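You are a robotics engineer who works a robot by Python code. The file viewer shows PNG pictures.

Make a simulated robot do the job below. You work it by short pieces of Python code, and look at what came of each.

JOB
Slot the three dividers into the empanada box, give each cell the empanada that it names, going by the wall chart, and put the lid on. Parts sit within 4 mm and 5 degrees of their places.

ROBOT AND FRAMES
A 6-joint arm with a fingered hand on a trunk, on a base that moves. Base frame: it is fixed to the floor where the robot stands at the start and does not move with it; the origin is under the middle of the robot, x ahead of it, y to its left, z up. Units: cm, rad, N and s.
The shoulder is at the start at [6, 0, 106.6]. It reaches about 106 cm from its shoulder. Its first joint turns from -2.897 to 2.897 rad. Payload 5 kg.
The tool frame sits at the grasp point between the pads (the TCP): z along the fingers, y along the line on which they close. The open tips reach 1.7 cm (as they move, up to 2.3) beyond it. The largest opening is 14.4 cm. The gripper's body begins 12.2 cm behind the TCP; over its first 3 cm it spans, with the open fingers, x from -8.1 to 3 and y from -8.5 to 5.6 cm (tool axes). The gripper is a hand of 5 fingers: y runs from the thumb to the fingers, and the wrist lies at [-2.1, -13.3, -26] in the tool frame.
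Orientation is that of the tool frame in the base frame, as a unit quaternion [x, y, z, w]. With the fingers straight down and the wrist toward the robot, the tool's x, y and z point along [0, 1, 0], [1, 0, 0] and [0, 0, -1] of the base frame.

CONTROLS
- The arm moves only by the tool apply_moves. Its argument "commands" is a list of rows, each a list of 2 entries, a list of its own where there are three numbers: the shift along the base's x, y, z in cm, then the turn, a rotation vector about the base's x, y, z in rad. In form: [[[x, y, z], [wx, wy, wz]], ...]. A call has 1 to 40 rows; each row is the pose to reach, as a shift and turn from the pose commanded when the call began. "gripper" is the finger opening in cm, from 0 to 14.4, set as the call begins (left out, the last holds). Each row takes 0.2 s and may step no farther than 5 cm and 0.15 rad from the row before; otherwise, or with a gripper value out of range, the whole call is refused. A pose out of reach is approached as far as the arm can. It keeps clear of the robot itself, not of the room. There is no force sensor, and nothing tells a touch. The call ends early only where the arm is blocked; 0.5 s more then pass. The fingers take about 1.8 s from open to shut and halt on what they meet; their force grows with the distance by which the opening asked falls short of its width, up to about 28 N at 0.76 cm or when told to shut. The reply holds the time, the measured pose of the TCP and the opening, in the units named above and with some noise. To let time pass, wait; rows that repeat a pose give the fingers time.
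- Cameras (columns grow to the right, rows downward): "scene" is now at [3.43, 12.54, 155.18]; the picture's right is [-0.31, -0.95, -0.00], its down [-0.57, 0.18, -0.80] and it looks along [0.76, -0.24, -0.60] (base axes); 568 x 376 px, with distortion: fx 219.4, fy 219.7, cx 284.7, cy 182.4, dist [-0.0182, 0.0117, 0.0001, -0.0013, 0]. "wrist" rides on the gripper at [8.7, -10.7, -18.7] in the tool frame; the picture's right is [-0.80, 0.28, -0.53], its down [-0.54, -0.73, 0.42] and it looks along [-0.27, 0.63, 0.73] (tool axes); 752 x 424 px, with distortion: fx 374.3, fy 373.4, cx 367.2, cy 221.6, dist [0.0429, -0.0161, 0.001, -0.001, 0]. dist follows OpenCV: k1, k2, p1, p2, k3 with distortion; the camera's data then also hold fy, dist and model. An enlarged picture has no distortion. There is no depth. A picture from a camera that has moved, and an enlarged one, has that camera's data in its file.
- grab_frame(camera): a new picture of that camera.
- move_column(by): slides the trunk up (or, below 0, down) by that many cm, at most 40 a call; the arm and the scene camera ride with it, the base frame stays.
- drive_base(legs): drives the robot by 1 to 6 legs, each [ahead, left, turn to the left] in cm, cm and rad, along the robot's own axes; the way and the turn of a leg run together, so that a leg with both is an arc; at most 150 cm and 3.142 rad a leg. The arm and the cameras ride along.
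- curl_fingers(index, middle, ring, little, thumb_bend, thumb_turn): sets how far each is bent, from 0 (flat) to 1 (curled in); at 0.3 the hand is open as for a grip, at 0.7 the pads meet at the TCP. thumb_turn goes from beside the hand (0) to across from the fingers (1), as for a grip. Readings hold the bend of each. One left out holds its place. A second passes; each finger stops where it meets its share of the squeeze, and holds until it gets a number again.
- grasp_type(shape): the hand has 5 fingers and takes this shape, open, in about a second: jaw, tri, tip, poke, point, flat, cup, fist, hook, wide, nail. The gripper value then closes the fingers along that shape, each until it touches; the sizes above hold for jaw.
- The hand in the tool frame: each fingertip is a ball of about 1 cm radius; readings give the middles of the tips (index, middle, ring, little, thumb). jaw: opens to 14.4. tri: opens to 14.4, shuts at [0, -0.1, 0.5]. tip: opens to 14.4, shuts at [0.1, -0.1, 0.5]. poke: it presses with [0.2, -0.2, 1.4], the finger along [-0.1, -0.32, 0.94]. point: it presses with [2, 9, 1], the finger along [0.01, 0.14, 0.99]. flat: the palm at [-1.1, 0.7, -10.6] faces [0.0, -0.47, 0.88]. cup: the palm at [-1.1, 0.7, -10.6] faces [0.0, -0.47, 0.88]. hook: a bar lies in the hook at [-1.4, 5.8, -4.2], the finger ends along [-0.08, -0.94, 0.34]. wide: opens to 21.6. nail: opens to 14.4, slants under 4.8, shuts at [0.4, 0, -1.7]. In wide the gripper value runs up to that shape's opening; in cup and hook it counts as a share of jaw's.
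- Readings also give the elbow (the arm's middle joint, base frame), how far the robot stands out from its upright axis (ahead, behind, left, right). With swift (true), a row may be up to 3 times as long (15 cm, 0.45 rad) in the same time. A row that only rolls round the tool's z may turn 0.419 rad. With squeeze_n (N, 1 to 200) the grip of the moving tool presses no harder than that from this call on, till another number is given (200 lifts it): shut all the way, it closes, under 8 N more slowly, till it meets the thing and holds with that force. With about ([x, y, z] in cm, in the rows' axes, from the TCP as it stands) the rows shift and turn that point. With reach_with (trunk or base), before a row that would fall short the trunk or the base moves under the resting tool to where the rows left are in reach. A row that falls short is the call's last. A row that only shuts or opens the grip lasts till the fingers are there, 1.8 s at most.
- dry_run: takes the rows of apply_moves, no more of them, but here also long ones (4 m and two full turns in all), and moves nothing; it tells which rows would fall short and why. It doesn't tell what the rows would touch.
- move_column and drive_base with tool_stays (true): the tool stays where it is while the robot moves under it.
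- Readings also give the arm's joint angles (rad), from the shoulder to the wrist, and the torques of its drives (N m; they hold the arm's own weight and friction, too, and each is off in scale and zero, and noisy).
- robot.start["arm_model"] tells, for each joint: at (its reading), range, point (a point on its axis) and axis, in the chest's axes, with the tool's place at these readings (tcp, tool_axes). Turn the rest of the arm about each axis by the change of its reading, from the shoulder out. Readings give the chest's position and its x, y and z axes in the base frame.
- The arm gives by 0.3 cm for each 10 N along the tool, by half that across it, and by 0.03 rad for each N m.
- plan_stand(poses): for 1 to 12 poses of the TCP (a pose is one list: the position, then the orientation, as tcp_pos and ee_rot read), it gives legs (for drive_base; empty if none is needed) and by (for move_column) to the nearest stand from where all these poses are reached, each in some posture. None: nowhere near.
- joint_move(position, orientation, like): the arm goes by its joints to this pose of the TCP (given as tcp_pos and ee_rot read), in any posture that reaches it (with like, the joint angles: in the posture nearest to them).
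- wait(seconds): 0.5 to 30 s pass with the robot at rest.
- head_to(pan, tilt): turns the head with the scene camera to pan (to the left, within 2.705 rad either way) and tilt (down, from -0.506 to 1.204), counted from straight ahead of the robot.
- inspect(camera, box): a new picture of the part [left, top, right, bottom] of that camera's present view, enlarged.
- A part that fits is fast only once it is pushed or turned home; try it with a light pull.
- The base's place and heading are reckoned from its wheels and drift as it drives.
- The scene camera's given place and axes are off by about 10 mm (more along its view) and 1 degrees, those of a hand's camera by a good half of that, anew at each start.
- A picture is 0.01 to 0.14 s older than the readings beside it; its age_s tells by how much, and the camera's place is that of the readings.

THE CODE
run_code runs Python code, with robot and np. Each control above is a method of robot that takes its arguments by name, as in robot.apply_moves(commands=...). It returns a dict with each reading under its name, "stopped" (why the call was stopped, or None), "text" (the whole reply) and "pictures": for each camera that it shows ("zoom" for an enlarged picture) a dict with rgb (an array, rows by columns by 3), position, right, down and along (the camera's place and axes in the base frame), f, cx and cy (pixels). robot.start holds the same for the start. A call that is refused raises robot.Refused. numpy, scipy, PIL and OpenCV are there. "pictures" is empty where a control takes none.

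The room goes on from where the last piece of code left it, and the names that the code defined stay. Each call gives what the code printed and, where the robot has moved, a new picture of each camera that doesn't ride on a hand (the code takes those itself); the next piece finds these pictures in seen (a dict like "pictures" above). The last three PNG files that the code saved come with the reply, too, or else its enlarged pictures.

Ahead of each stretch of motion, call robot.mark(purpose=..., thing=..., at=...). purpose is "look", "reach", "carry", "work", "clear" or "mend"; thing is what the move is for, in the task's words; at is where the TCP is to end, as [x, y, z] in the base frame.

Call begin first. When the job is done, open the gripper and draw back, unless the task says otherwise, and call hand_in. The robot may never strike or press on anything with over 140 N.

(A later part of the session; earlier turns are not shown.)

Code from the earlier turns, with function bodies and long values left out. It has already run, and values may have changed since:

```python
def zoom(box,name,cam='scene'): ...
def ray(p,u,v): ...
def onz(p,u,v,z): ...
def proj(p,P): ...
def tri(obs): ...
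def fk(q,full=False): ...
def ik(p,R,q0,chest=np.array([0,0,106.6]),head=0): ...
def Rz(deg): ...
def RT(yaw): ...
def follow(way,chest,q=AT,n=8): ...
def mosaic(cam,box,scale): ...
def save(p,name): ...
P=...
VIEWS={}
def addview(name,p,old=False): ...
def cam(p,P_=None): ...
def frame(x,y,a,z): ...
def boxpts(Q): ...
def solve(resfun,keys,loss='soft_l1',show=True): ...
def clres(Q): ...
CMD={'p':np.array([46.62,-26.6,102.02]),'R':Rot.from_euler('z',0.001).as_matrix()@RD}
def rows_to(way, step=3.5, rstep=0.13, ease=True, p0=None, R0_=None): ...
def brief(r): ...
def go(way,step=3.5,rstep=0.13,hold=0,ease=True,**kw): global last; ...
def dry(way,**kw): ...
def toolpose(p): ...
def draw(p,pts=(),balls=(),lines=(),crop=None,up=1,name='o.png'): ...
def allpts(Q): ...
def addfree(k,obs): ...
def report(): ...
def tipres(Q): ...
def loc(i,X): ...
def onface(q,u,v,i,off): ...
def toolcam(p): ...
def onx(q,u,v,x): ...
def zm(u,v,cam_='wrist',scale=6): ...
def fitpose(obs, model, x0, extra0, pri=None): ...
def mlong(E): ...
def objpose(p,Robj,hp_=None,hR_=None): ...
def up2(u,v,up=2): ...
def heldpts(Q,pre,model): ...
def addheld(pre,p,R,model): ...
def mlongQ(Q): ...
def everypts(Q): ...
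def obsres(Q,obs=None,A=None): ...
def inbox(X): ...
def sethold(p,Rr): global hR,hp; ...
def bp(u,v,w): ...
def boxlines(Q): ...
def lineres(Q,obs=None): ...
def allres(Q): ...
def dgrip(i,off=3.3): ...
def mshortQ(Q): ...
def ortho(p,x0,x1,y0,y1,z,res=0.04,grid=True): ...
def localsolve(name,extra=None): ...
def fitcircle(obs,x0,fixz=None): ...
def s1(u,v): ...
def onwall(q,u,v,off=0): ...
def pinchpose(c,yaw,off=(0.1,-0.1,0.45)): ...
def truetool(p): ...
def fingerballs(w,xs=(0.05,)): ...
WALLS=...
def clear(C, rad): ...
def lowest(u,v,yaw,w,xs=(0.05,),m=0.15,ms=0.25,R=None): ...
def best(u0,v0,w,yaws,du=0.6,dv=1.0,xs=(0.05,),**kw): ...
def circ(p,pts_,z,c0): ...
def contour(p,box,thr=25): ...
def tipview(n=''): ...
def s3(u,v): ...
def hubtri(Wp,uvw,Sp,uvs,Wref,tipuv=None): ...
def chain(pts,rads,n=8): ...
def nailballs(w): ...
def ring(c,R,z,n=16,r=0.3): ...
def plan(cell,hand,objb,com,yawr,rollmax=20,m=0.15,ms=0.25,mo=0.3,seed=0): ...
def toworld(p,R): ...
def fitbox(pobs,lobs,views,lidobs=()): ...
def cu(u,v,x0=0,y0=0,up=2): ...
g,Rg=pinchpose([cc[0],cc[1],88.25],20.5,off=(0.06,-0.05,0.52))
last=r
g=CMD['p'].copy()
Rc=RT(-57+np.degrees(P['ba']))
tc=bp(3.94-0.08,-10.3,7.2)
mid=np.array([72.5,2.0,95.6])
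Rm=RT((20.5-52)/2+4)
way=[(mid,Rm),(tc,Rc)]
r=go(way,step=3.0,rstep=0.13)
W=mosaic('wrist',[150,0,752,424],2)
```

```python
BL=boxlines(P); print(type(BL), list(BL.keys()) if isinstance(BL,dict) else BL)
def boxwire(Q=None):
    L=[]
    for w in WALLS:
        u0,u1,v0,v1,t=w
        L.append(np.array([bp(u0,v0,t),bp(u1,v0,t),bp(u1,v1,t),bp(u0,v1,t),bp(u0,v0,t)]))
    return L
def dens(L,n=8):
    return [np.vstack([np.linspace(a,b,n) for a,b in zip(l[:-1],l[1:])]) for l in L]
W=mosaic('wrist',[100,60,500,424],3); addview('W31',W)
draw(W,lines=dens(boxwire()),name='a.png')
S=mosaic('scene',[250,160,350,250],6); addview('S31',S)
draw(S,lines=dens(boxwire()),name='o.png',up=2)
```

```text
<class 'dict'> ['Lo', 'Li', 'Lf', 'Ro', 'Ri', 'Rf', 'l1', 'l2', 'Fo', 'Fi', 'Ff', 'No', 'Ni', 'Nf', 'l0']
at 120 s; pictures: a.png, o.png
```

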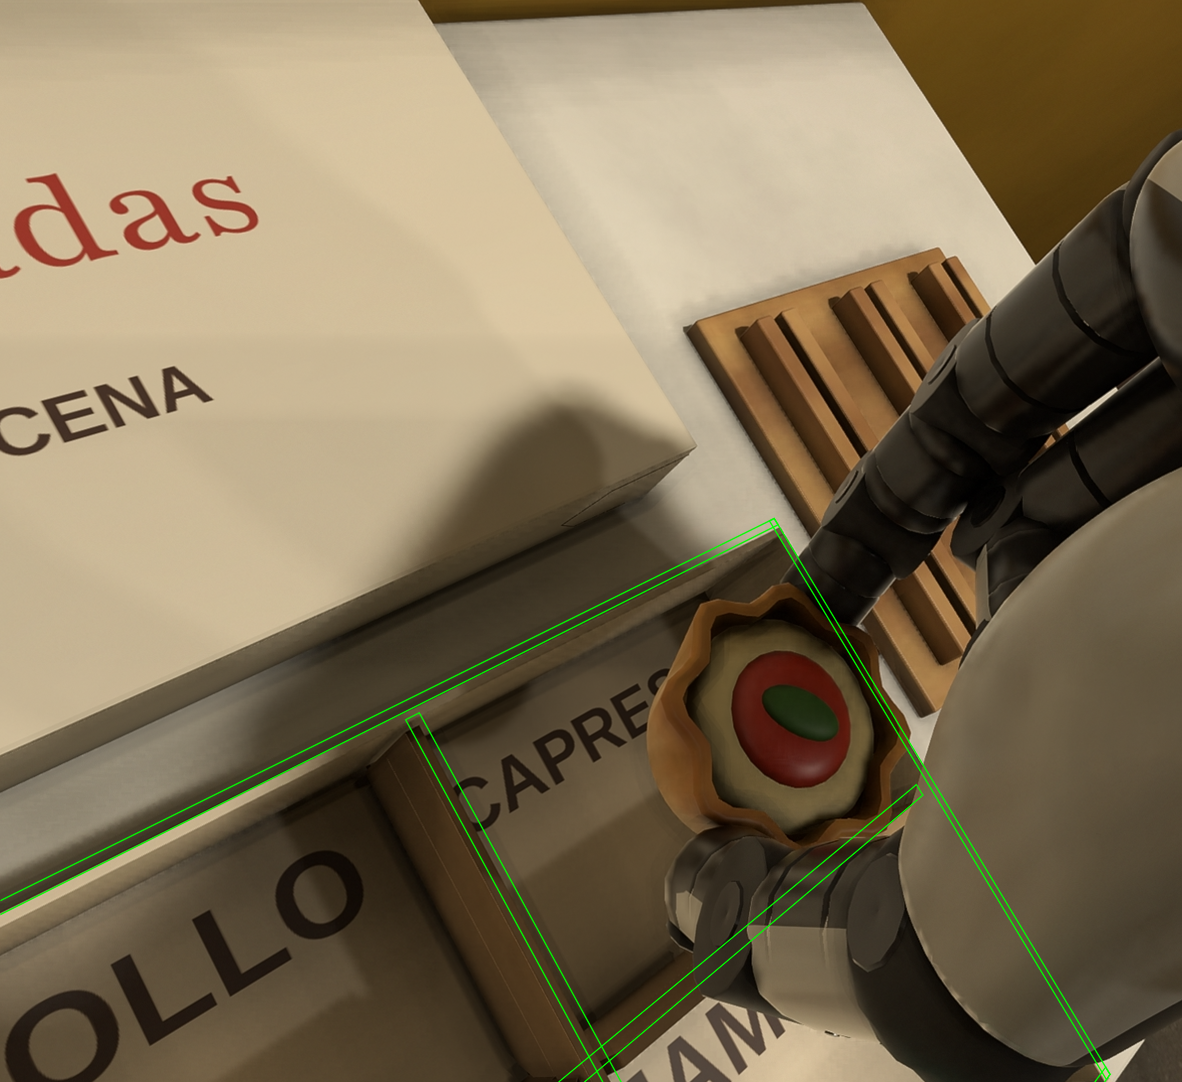

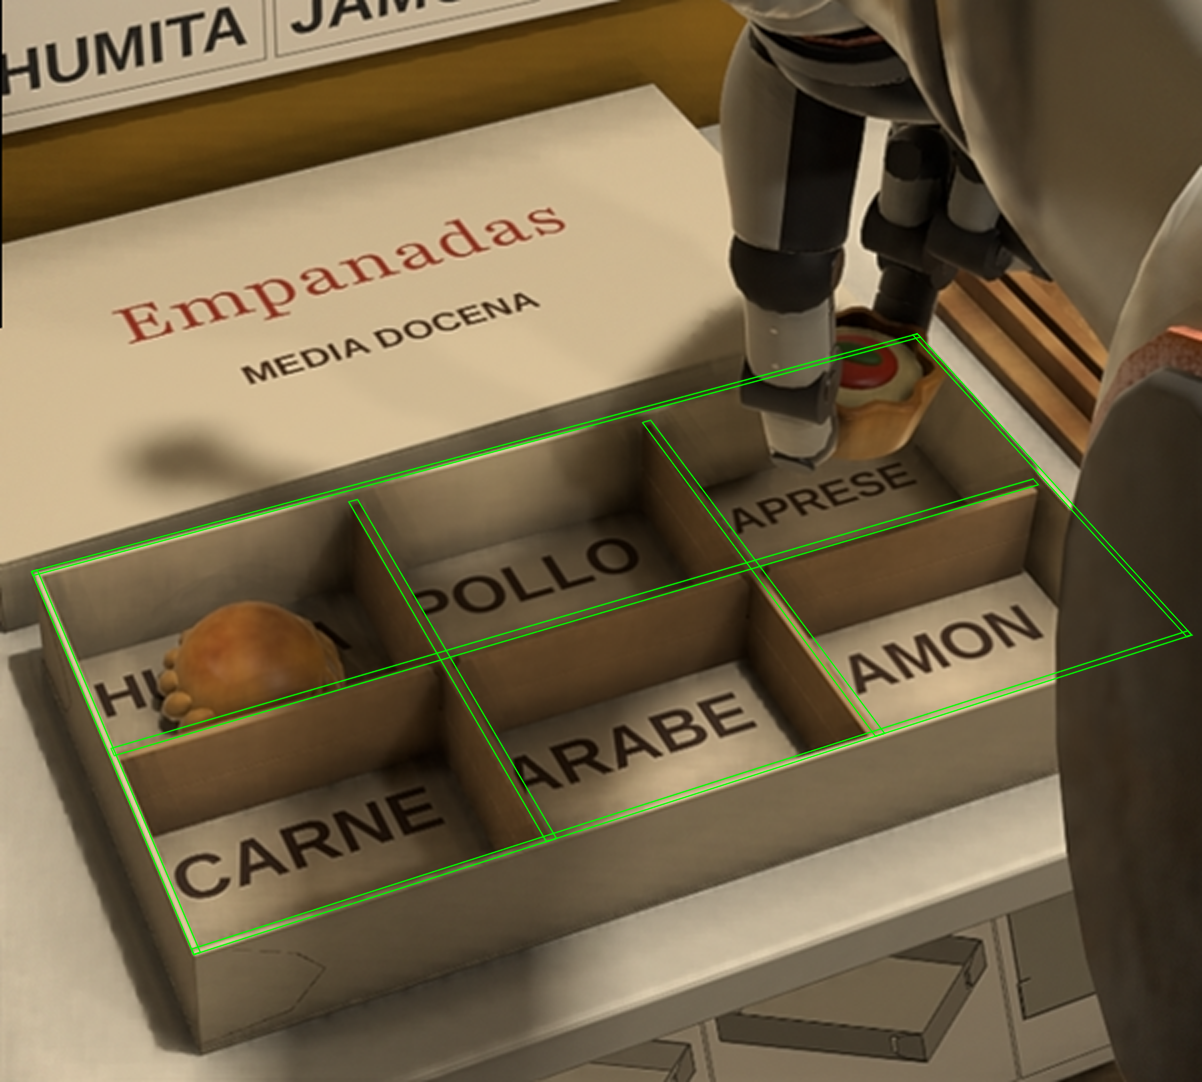

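```python
from PIL import Image
def crop(p,box,up,name,gain=1.0):
    im=np.clip(p['rgb'].astype(float)*gain,0,255).astype(np.uint8)
    Image.fromarray(im).crop(box).resize(((box[2]-box[0])*up,(box[3]-box[1])*up),Image.BICUBIC).save(name)
crop(W,(330,480,880,800),2,'a.png',1.6)
crop(W,(400,800,950,1082),2,'o.png',1.6)
q=cam(W); print(q.keys()); print(truetool(W)); print(last['tcp_pos'],CMD['p'])
```

```text
dict_keys(['position', 'right', 'down', 'along', 'f', 'cx', 'cy'])
(array([ 70.83, -20.67,  93.81]), array([[ 0.79,  0.62,  0.  ],
       [ 0.62, -0.79,  0.  ],
       [ 0.  , -0.  , -1.  ]]))
[70.84, -20.63, 93.56] [ 71.01 -20.62  93.69]
at 120 s; pictures: a.png, o.png
```

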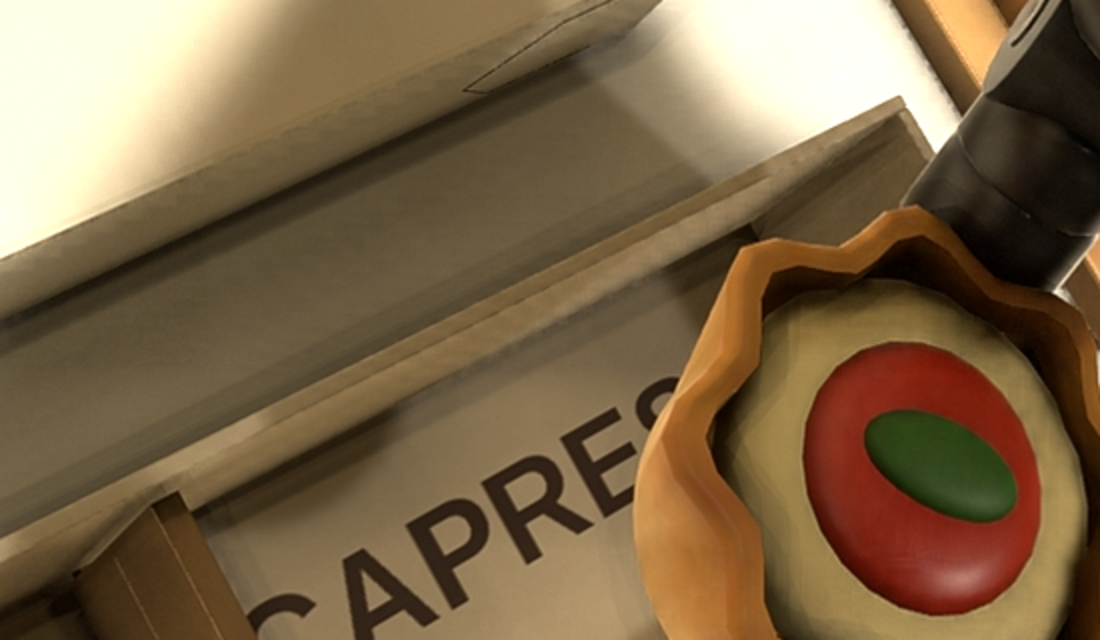

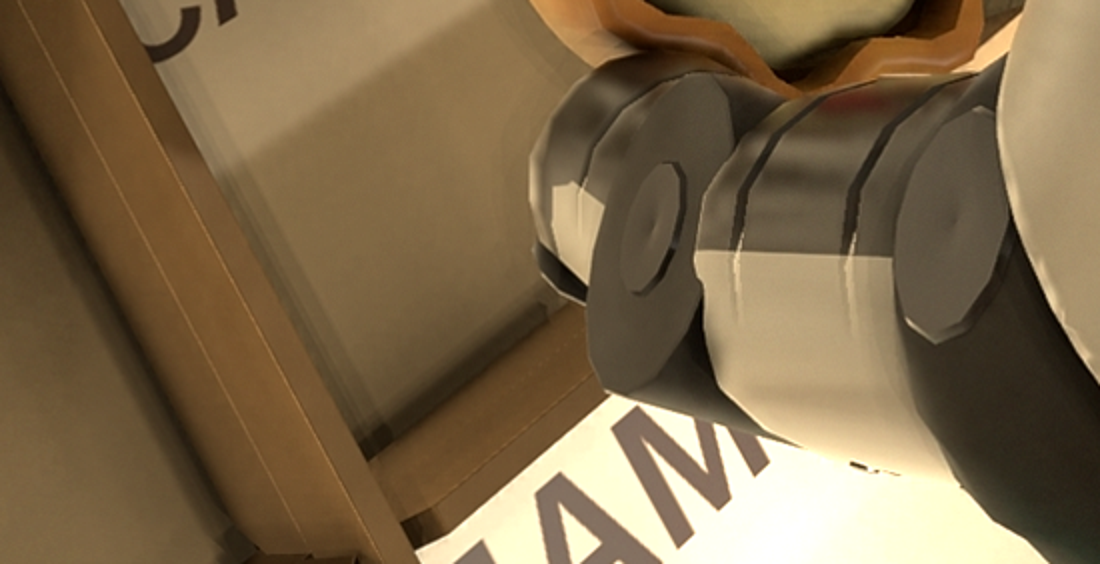

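```python
zt=P['zt']
q=cam(W)
for nm,(u,v),z in [('FR',(780.2,527.8),4.07),('divL',(406.8,731.3),3.7),('divR',(418.8,725.3),3.7),('Fo',(330,480+531/2),4.07),('divL2',(400+344/2,800+490/2),3.7),('divR2',(400+378/2,800+490/2),3.7),('longN',(400+500/2,800+480/2),3.7),('longF',(400+470/2,800+467/2),3.7)]:
    print(nm,np.round(inbox(onz(q,u,v,zt+z)),2))
print(np.round(inbox(truetool(W)[0]),2))
```

```text
FR [  7.49 -15.52   4.07]
divL [ 7.28 -4.92  3.7 ]
divR [ 7.27 -5.18  3.7 ]
Fo [ 7.65 -3.43  4.07]
divL2 [ 0.63 -4.83  3.7 ]
divR2 [ 0.43 -5.11  3.7 ]
longN [-0.23 -6.19  3.7 ]
longF [ 0.05 -5.99  3.7 ]
[  3.67 -10.34   7.32]
at 120 s; pictures: none, as the robot has not moved
```

```python
pl=bp(3.86,-10.22,3.9)
robot.mark(purpose="carry",thing="caprese empanada",at=[float(x) for x in pl])
r=go([(pl+[0,0,1.0],Rc,1.2),(pl,Rc,0.5)])
W=mosaic('wrist',[180,180,460,424],4); addview('W32',W)
draw(W,lines=dens(boxwire()),name='a.png')
S=mosaic('scene',[285,170,345,230],6); addview('S32',S)
draw(S,lines=dens(boxwire()),name='o.png',up=3)
```

```text
t 121.7 stop None tcp [71.11, -20.51, 90.42] cmd [ 71.01 -20.54  90.39] rot err [0.001, -0.002, 0.001] w 4.82 
  q [0.246, 0.124, 0.0, 1.909, -0.836, 0.782, 0.874] tau [0.55, -23.0, 1.21, -17.47, -1.08, -1.44, 0.33] chest [9.86, -0.03, 96.69] 
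  tips [[-0.06, 3.34, 0.55], [-1.17, -0.29, -8.33], [-3.65, -0.55, -9.39], [-5.27, -0.72, -10.0], [-0.07, -3.51, 0.43]] bend [0.57, 1.0, 1.0, 1.0, 0.56, 1.0]
at 122 s; pictures: scene, a.png, o.png
```

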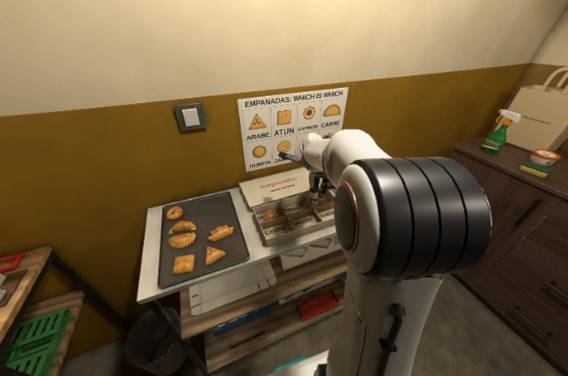

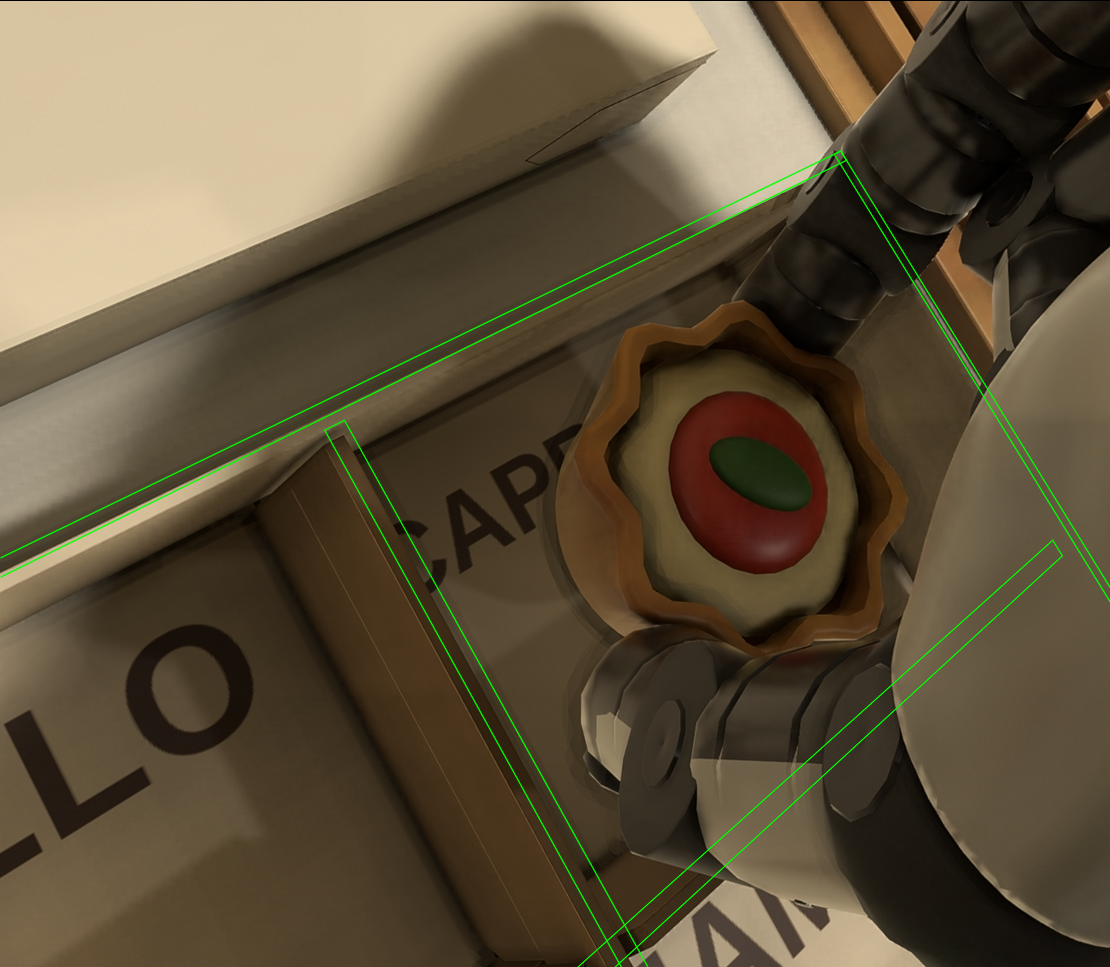

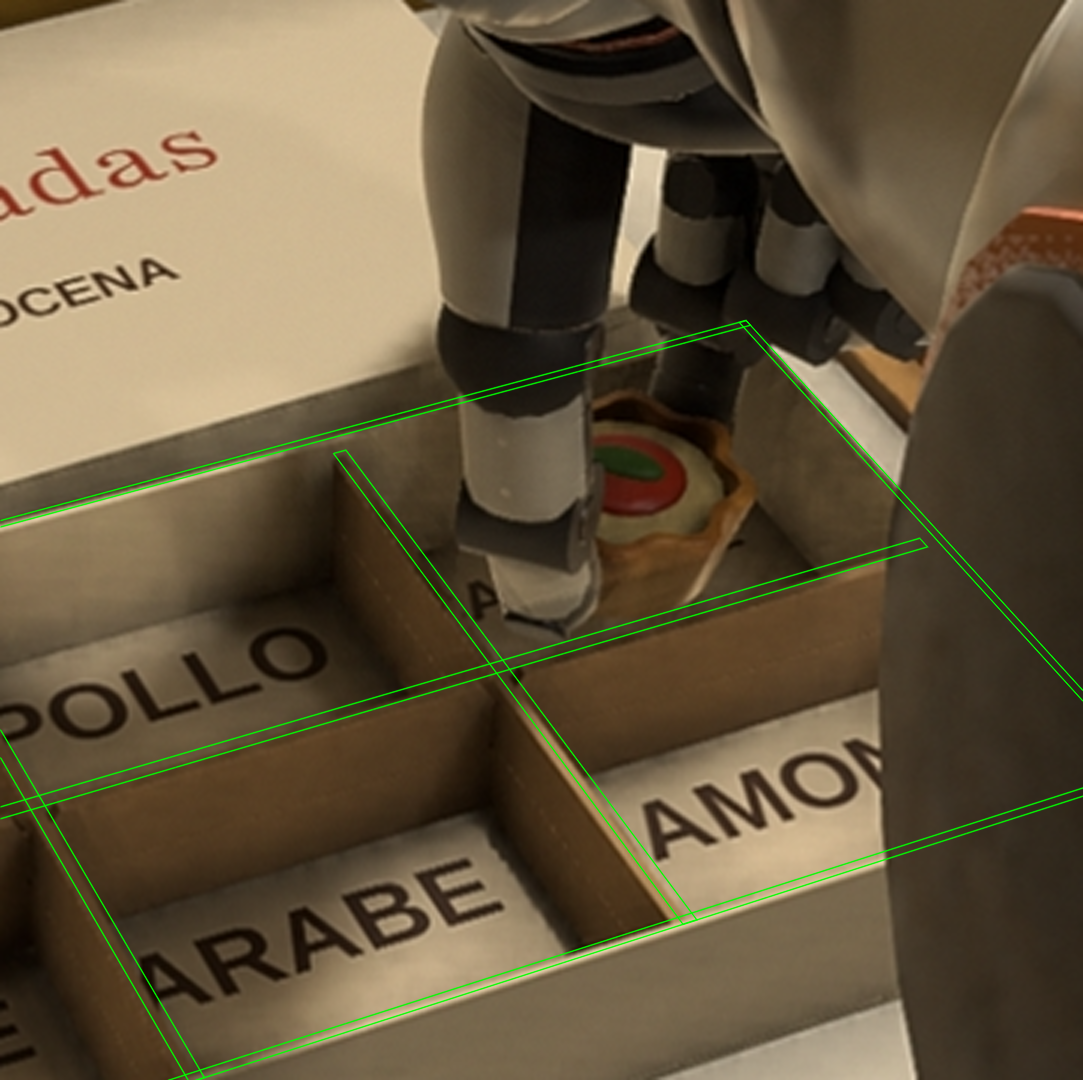

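```python
up=bp(3.72,-10.22,8.0)
robot.mark(purpose="clear",thing="caprese empanada",at=[float(x) for x in up])
p1=bp(3.72,-10.22,3.75)
r=go([(p1,Rc,0.3)],hold=1,gripper=5.7)
r=go([(p1+[0,0,1.2],Rc,0.8),(up,Rc,2.0)])
W=mosaic('wrist',[120,160,460,424],3); addview('W33',W)
save(W,'a.png')
S=mosaic('scene',[250,160,350,250],6); addview('S33',S)
draw(S,lines=dens(boxwire()),name='o.png',up=2)
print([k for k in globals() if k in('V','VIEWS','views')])
```

```text
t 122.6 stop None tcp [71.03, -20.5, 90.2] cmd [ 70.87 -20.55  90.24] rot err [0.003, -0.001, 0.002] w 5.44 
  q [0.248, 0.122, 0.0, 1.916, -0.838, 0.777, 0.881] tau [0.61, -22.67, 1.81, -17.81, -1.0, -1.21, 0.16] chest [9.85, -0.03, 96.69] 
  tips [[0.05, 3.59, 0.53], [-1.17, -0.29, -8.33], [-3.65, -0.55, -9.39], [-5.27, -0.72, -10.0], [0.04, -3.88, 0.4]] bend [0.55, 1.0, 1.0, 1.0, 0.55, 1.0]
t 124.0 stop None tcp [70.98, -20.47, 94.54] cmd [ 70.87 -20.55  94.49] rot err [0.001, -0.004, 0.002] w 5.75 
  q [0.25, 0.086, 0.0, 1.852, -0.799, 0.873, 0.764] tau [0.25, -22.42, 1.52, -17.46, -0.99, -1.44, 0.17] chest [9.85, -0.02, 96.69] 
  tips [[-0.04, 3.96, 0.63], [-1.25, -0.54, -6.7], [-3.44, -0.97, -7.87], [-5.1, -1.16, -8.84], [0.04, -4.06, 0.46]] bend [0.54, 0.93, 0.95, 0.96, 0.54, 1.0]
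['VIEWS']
at 124 s; pictures: scene, a.png, o.png
```

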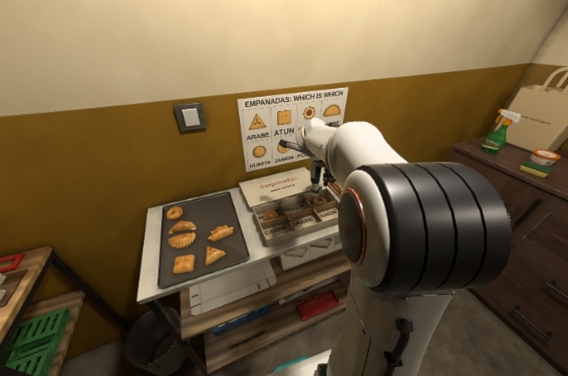

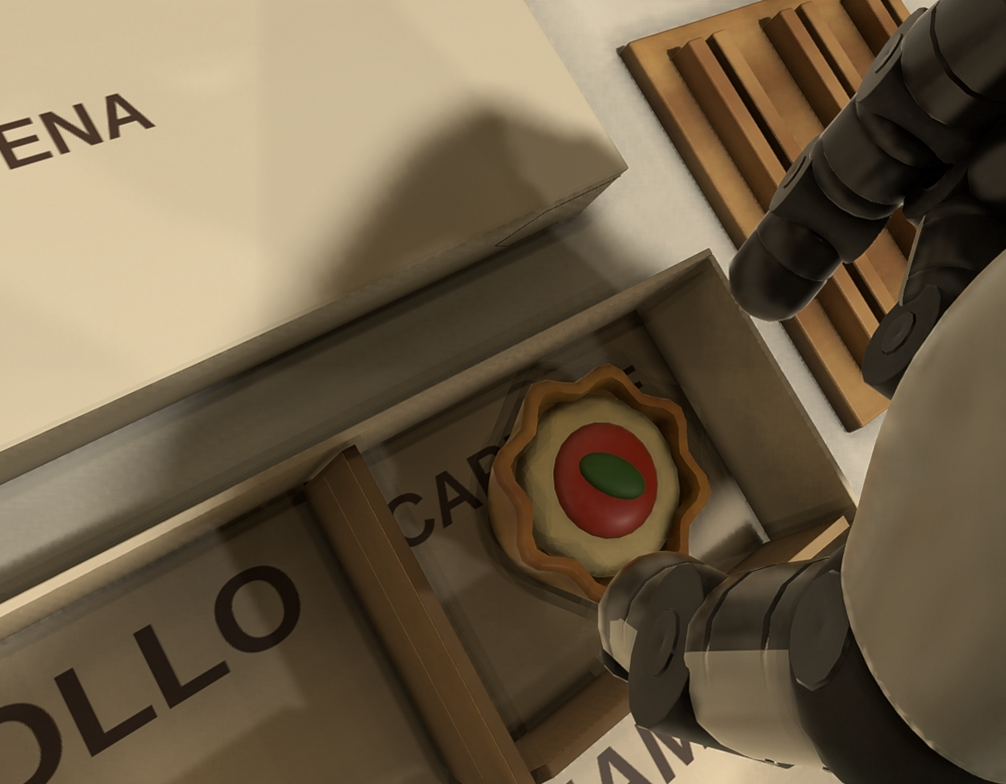

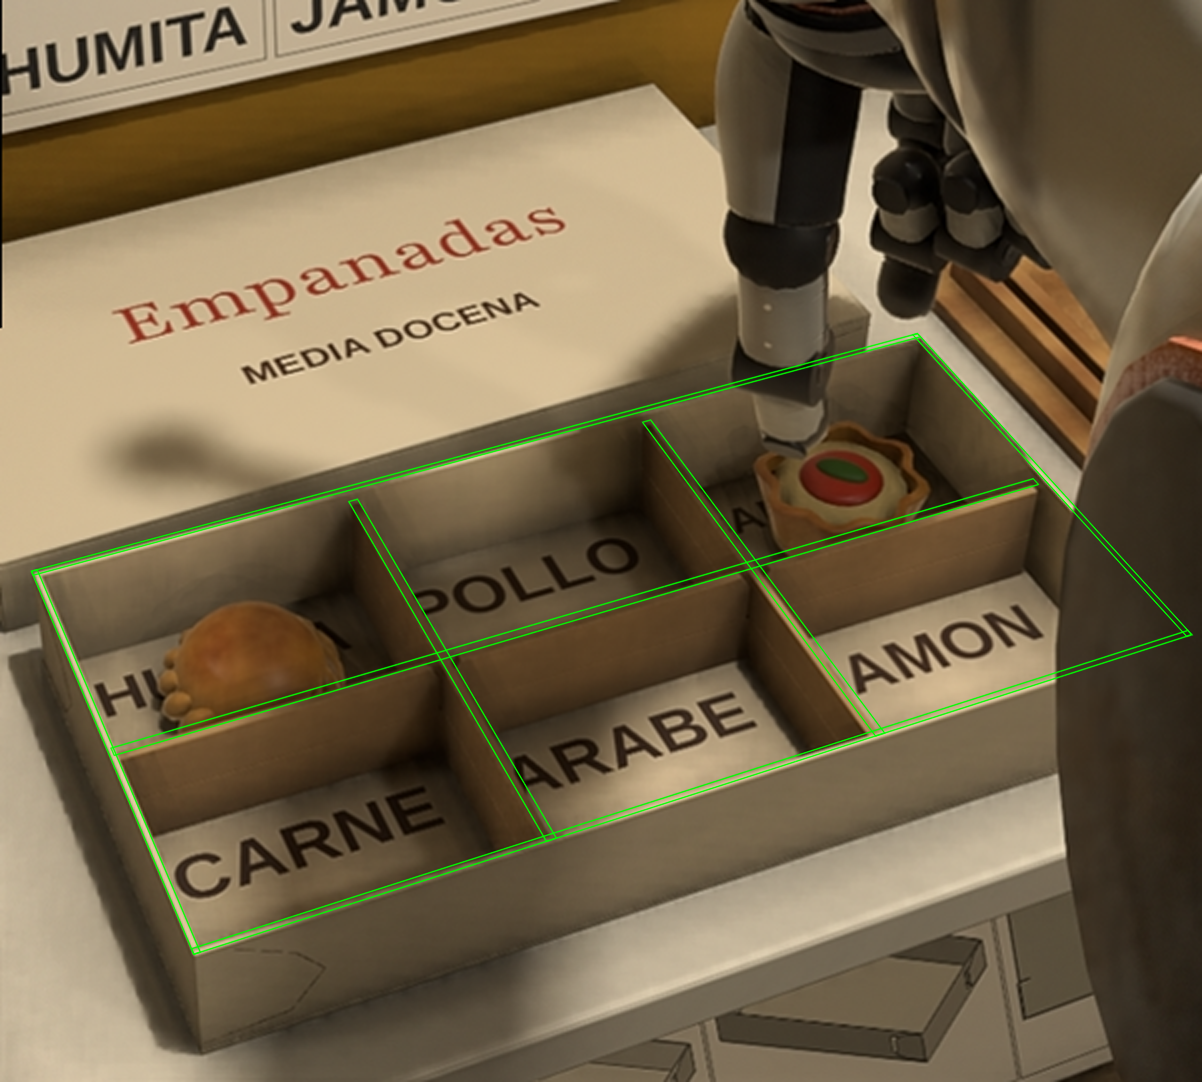

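```python
print(list(VIEWS.keys()))
ST=mosaic('scene',[135,185,255,295],6); addview('S34',ST)
o=ortho(ST,52,92,10,42,87.6,res=0.035)
Image.fromarray(o).save('a.png') if isinstance(o,np.ndarray) else print(type(o))
W29=VIEWS['W29']
print(type(W29), W29.keys() if isinstance(W29,dict) else '')
o=ortho(W29,62,90,22,42,87.6,res=0.025)
Image.fromarray(o).save('o.png')
save(W29,'b.png')
```

```text
['S0', 'W0', 'S1', 'W1', 'W2', 'S2', 'W3', 'W4', 'W5', 'W6', 'W7', 'S7', 'W8', 'S8', 'W10', 'W11', 'S11', 'W12', 'S12', 'W13', 'W14', 'W15', 'S15', 'W18', 'S18', 'W19', 'S19', 'Wb', 'W20', 'W21', 'S21', 'W27', 'S27', 'W28', 'W29', 'W31', 'S31', 'W32', 'S32', 'W33', 'S33']
<class 'dict'> dict_keys(['rgb', 'position', 'right', 'down', 'along', 'f', 'cx', 'cy', 'cam', 'name', 'old', 'g'])
at 124 s; pictures: a.png, o.png, b.png
```

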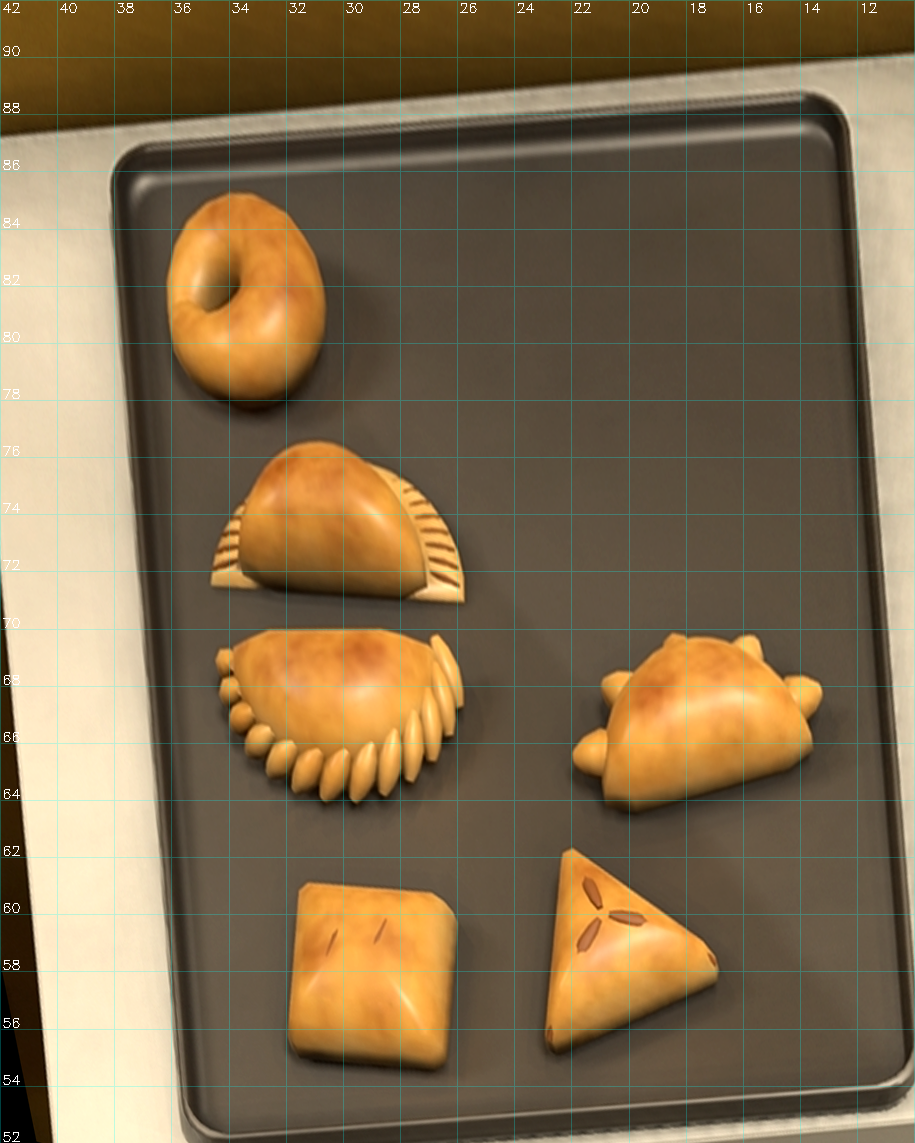

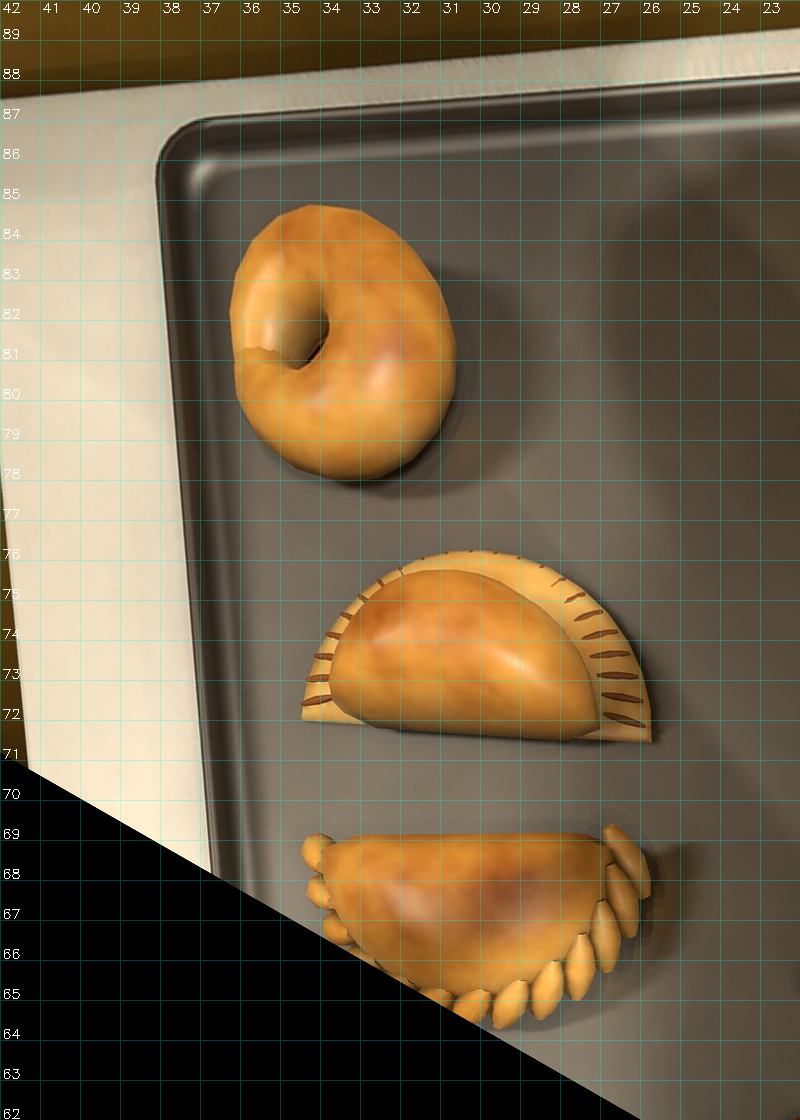

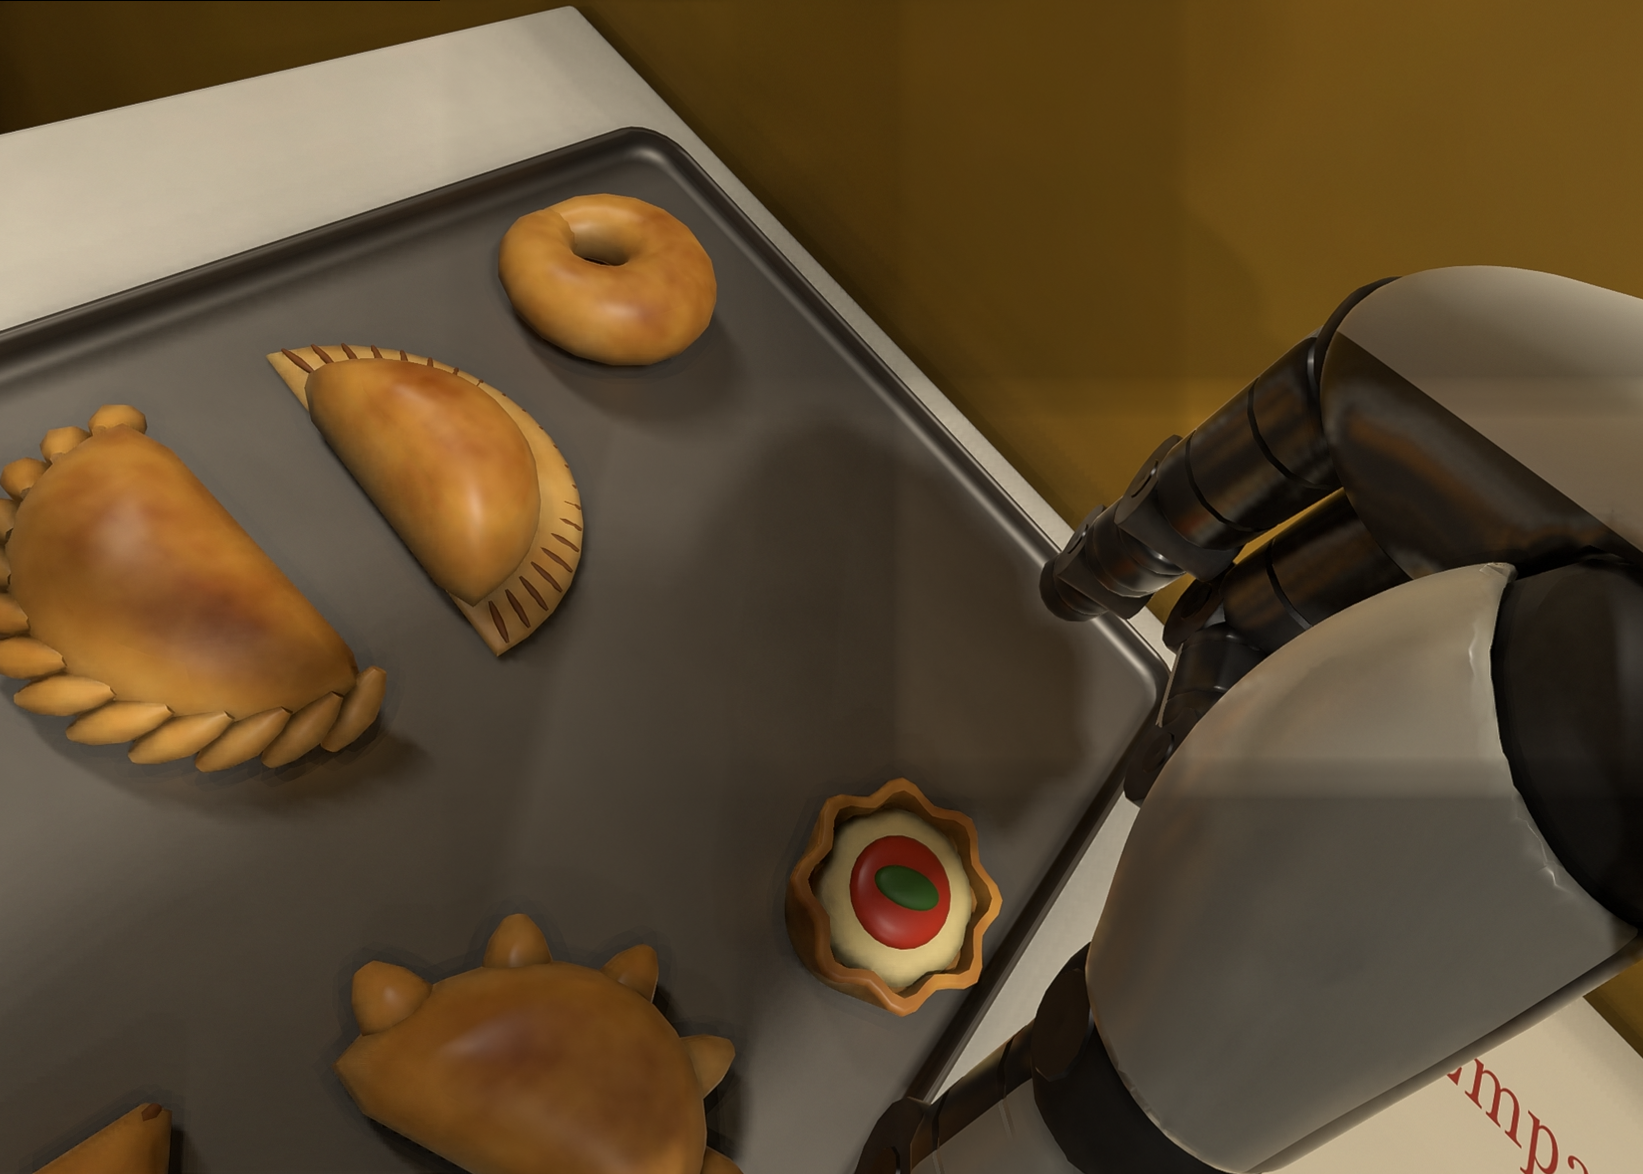

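```python
import cv2
from scipy.optimize import least_squares
from scipy.spatial import ConvexHull
def sil(p,c,rad=5.0,thr=45):
    q=cam(p); uv=proj(q,[c])[0]
    im=p['rgb'].astype(int)
    m=((im[...,0]-im[...,2])>thr)&(im[...,0]>95)
    m=cv2.morphologyEx(m.astype(np.uint8),cv2.MORPH_OPEN,np.ones((3,3),np.uint8))
    n,lab=cv2.connectedComponents(m)
    l=lab[int(uv[1]),int(uv[0])]
    if l==0: print('no comp'); return None
    cs,_=cv2.findContours((lab==l).astype(np.uint8),cv2.RETR_EXTERNAL,cv2.CHAIN_APPROX_NONE)
    return max(cs,key=len)[:,0,:].astype(float)
ZF=86.6
def torus(x,nt=48,nf=20):
    cx,cy,R,r0,r1,th0,k,zc,e=x
    th=np.linspace(0,2*np.pi,nt,endpoint=False)[:,None]; ph=np.linspace(0,2*np.pi,nf,endpoint=False)[None,:]
    r=r0+r1*np.cos(th-th0)
    rr=R*(1+e*np.cos(2*(th-th0)))+r*np.cos(ph)
    z=ZF+k*(zc*(r0+r1)+(1-zc)*r)+k*r*np.sin(ph)
    return np.stack([cx+rr*np.cos(th),cy+rr*np.sin(th),z],-1).reshape(-1,3)
ang=np.linspace(0,2*np.pi,36,endpoint=False); DD=np.stack([np.cos(ang),np.sin(ang)],1)
def silfit(model,x0,obs,pri=None):
    def res(x):
        X=model(x); out=[]
        for q,C,sc in obs:
            out.append(((proj(q,X)@DD.T).max(0)-(C@DD.T).max(0)-0.5)/sc)
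        if pri is not None: out.append((x-x0)/pri*0.03)
        return np.concatenate(out)
    s=least_squares(res,x0,diff_step=1e-4,x_scale='jac')
    print(np.round(s.x,3),'rms',np.sqrt(np.mean(s.fun**2)).round(3))
    return s.x
def silobs(names,c,thr=45):
    obs=[]
    for n in names:
        p=VIEWS[n]; q=cam(p); C=sil(p,c,thr=thr)
        if C is None: continue
        sc=q['f']/np.linalg.norm(np.array(q['position'])-c)
        obs.append((q,C,sc)); print(n,len(C),round(sc,1))
    return obs
obs=silobs(['S34','W29'],np.array([80.5,32,88.3]))
xr=silfit(torus,np.array([81,33.6,1.8,1.0,0.3,-1.57,1.0,0.0,0.0]),obs,pri=np.array([9,9,.3,.3,.3,.5,.3,.5,.05]))
X=torus(xr)
for n,nm in(('S34','a.png'),('W29','o.png')):
    p=VIEWS[n]; uv=proj(cam(p),X); h=ConvexHull(uv); L=X[list(h.vertices)+[h.vertices[0]]]
    c=uv.mean(0).astype(int); s=int(np.ptp(uv[:,0])*0.8)
    draw(p,lines=[L],crop=(max(c[0]-s,0),max(c[1]-s,0),c[0]+s,c[1]+s),up=int(450/s),name=nm)
```

```text
S34 247 14.5
W29 546 32.3
[80.18 34.11  1.57  1.13  1.13 -0.78  0.73  0.65  0.12] rms 0.038
at 124 s; pictures: a.png, o.png
```

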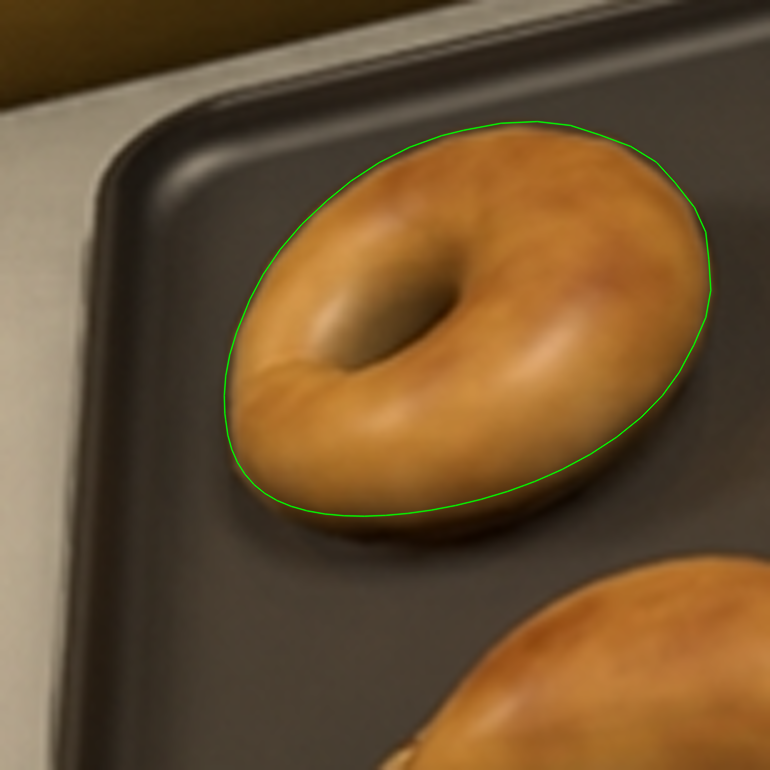

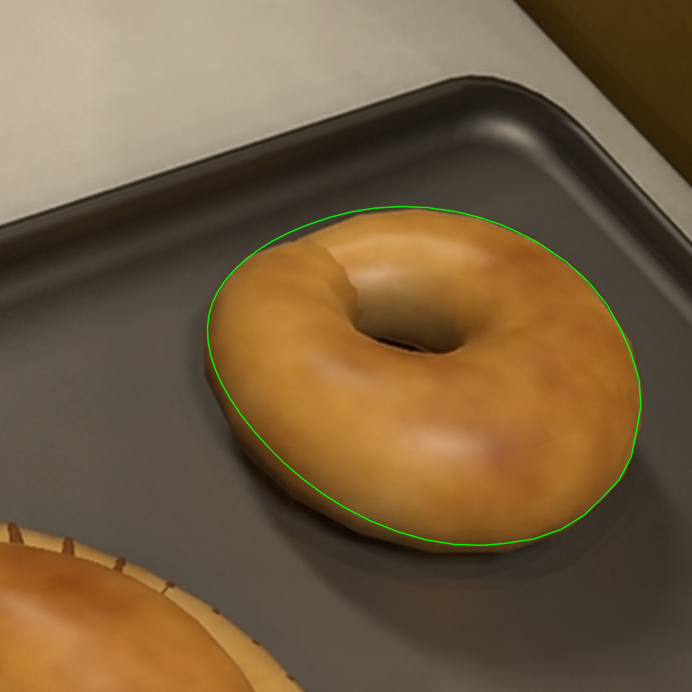

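```python
def sil(p,c,rad=5.0,thr=0.42):
    q=cam(p); uv=proj(q,[c])[0]
    im=p['rgb'].astype(float)
    m=((im[...,0]-im[...,2])/(im[...,0]+im[...,2]+4)>thr)|((im[...,0]-im[...,2])>60)
    m=cv2.morphologyEx(m.astype(np.uint8),cv2.MORPH_OPEN,np.ones((3,3),np.uint8))
    n,lab=cv2.connectedComponents(m)
    l=lab[int(uv[1]),int(uv[0])]
    if l==0: print('no comp'); return None
    cs,_=cv2.findContours((lab==l).astype(np.uint8),cv2.RETR_EXTERNAL,cv2.CHAIN_APPROX_NONE)
    return max(cs,key=len)[:,0,:].astype(float)
def showfit(X,names,files=('a.png','o.png','b.png'),extra=()):
    for n,nm in zip(names,files):
        p=VIEWS[n]; uv=proj(cam(p),X); h=ConvexHull(uv); L=X[list(h.vertices)+[h.vertices[0]]]
        c=uv.mean(0).astype(int); s=int(max(np.ptp(uv[:,0]),np.ptp(uv[:,1]))*0.8)
        draw(p,lines=[L]+list(extra),crop=(max(c[0]-s,0),max(c[1]-s,0),c[0]+s,c[1]+s),up=max(1,int(450/s)),name=nm)
obs=silobs(['S34','W29'],np.array([80.5,32,88.3]),thr=0.42)
xr=silfit(torus,np.array([81,33.6,1.8,1.0,0.25,-1.4,1.0,0.5,0.0]),obs,pri=np.array([9,9,.2,.2,.05,.1,.2,.3,.03]))
X=torus(xr); print(X.min(0),X.max(0))
showfit(X,['S34','W29'])
```

```text
S34 255 14.5
W29 581 32.3
[81.04 33.6   1.78  1.18  0.26 -1.39  1.05 -0.1  -0.07] rms 0.036
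[77.99 30.5  86.55] [84.16 36.19 89.61]
at 124 s; pictures: a.png, o.png
```

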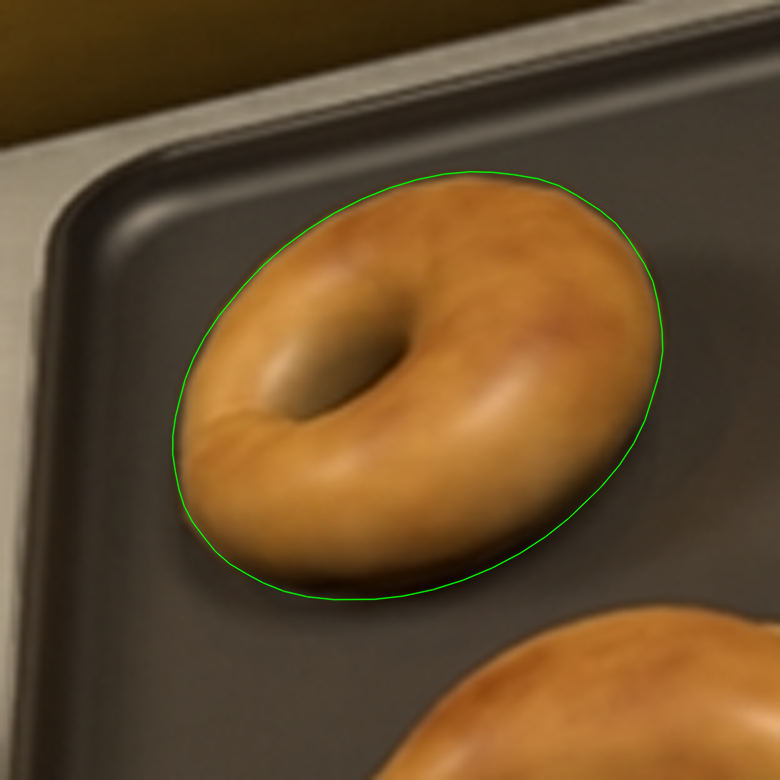

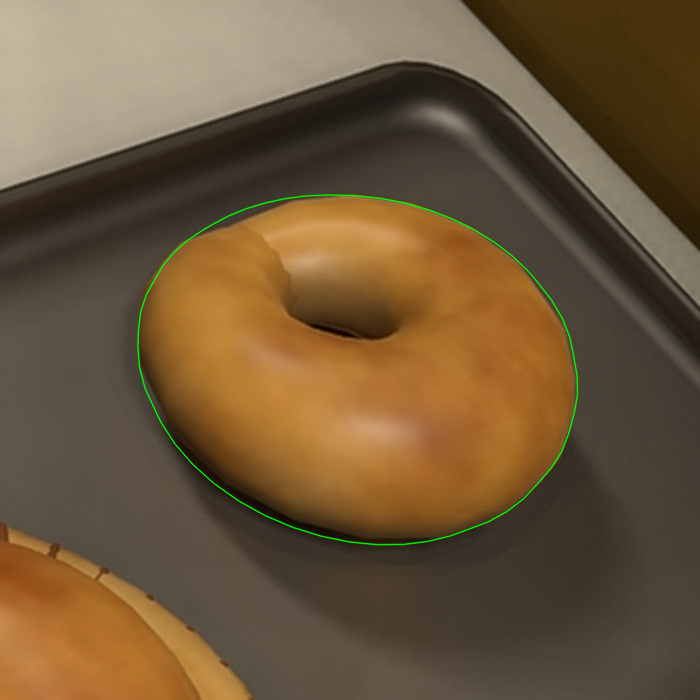

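```python
cj=np.array([81.07,33.35,87.65])
Rj=RT(-30)
gj=cj-Rj@np.array([0.0,-0.1,0.5])
print(gj)
robot.mark(purpose="reach",thing="jamon empanada",at=[float(x) for x in gj])
way=[(np.array([76.0,10.0,96.0]),RT(-40)),(np.array([80.2,30.0,94.5]),RT(-31)),(gj+[0,0,3.6],Rj,1.5)]
dry(way)
r=go(way,step=4.5,gripper=7.2)
W=mosaic('wrist',[120,130,460,424],3); addview('W35',W)
S=mosaic('scene',[150,185,215,250],6); addview('S35',S)
obs=silobs(['S34','W29','W35'],np.array([80.5,32,88.3]),thr=0.42)
showfit(torus(xr),['W35','S35'])
```

```text
[81.16 33.3  88.15]
every row is in reach
fingertips at the last pose, as now bent (base frame): [[84.6, 31.4, 91.1], [80.2, 32.5, 98.4], [78.6, 30.8, 99.5], [77.6, 29.5, 100.5], [77.7, 35.3, 91.3]]
t 127.6 stop None tcp [81.22, 33.4, 91.74] cmd [81.16 33.3  91.75] rot err [-0.005, -0.003, -0.002] w 6.94 
  q [-0.625, 0.632, 0.0, 1.154, -1.033, 1.354, 0.979] tau [1.17, -32.27, 1.44, -18.15, -1.85, -1.28, 0.18] chest [9.7, 0.27, 96.61] 
  tips [[-0.01, 4.48, 0.5], [-1.25, -0.54, -6.7], [-3.44, -0.97, -7.87], [-5.1, -1.16, -8.84], [0.01, -4.66, 0.37]] bend [0.5, 0.93, 0.95, 0.96, 0.53, 1.0]
S34 255 14.5
W29 581 32.3
W35 799 42.7
at 128 s; pictures: scene, a.png, o.png
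```

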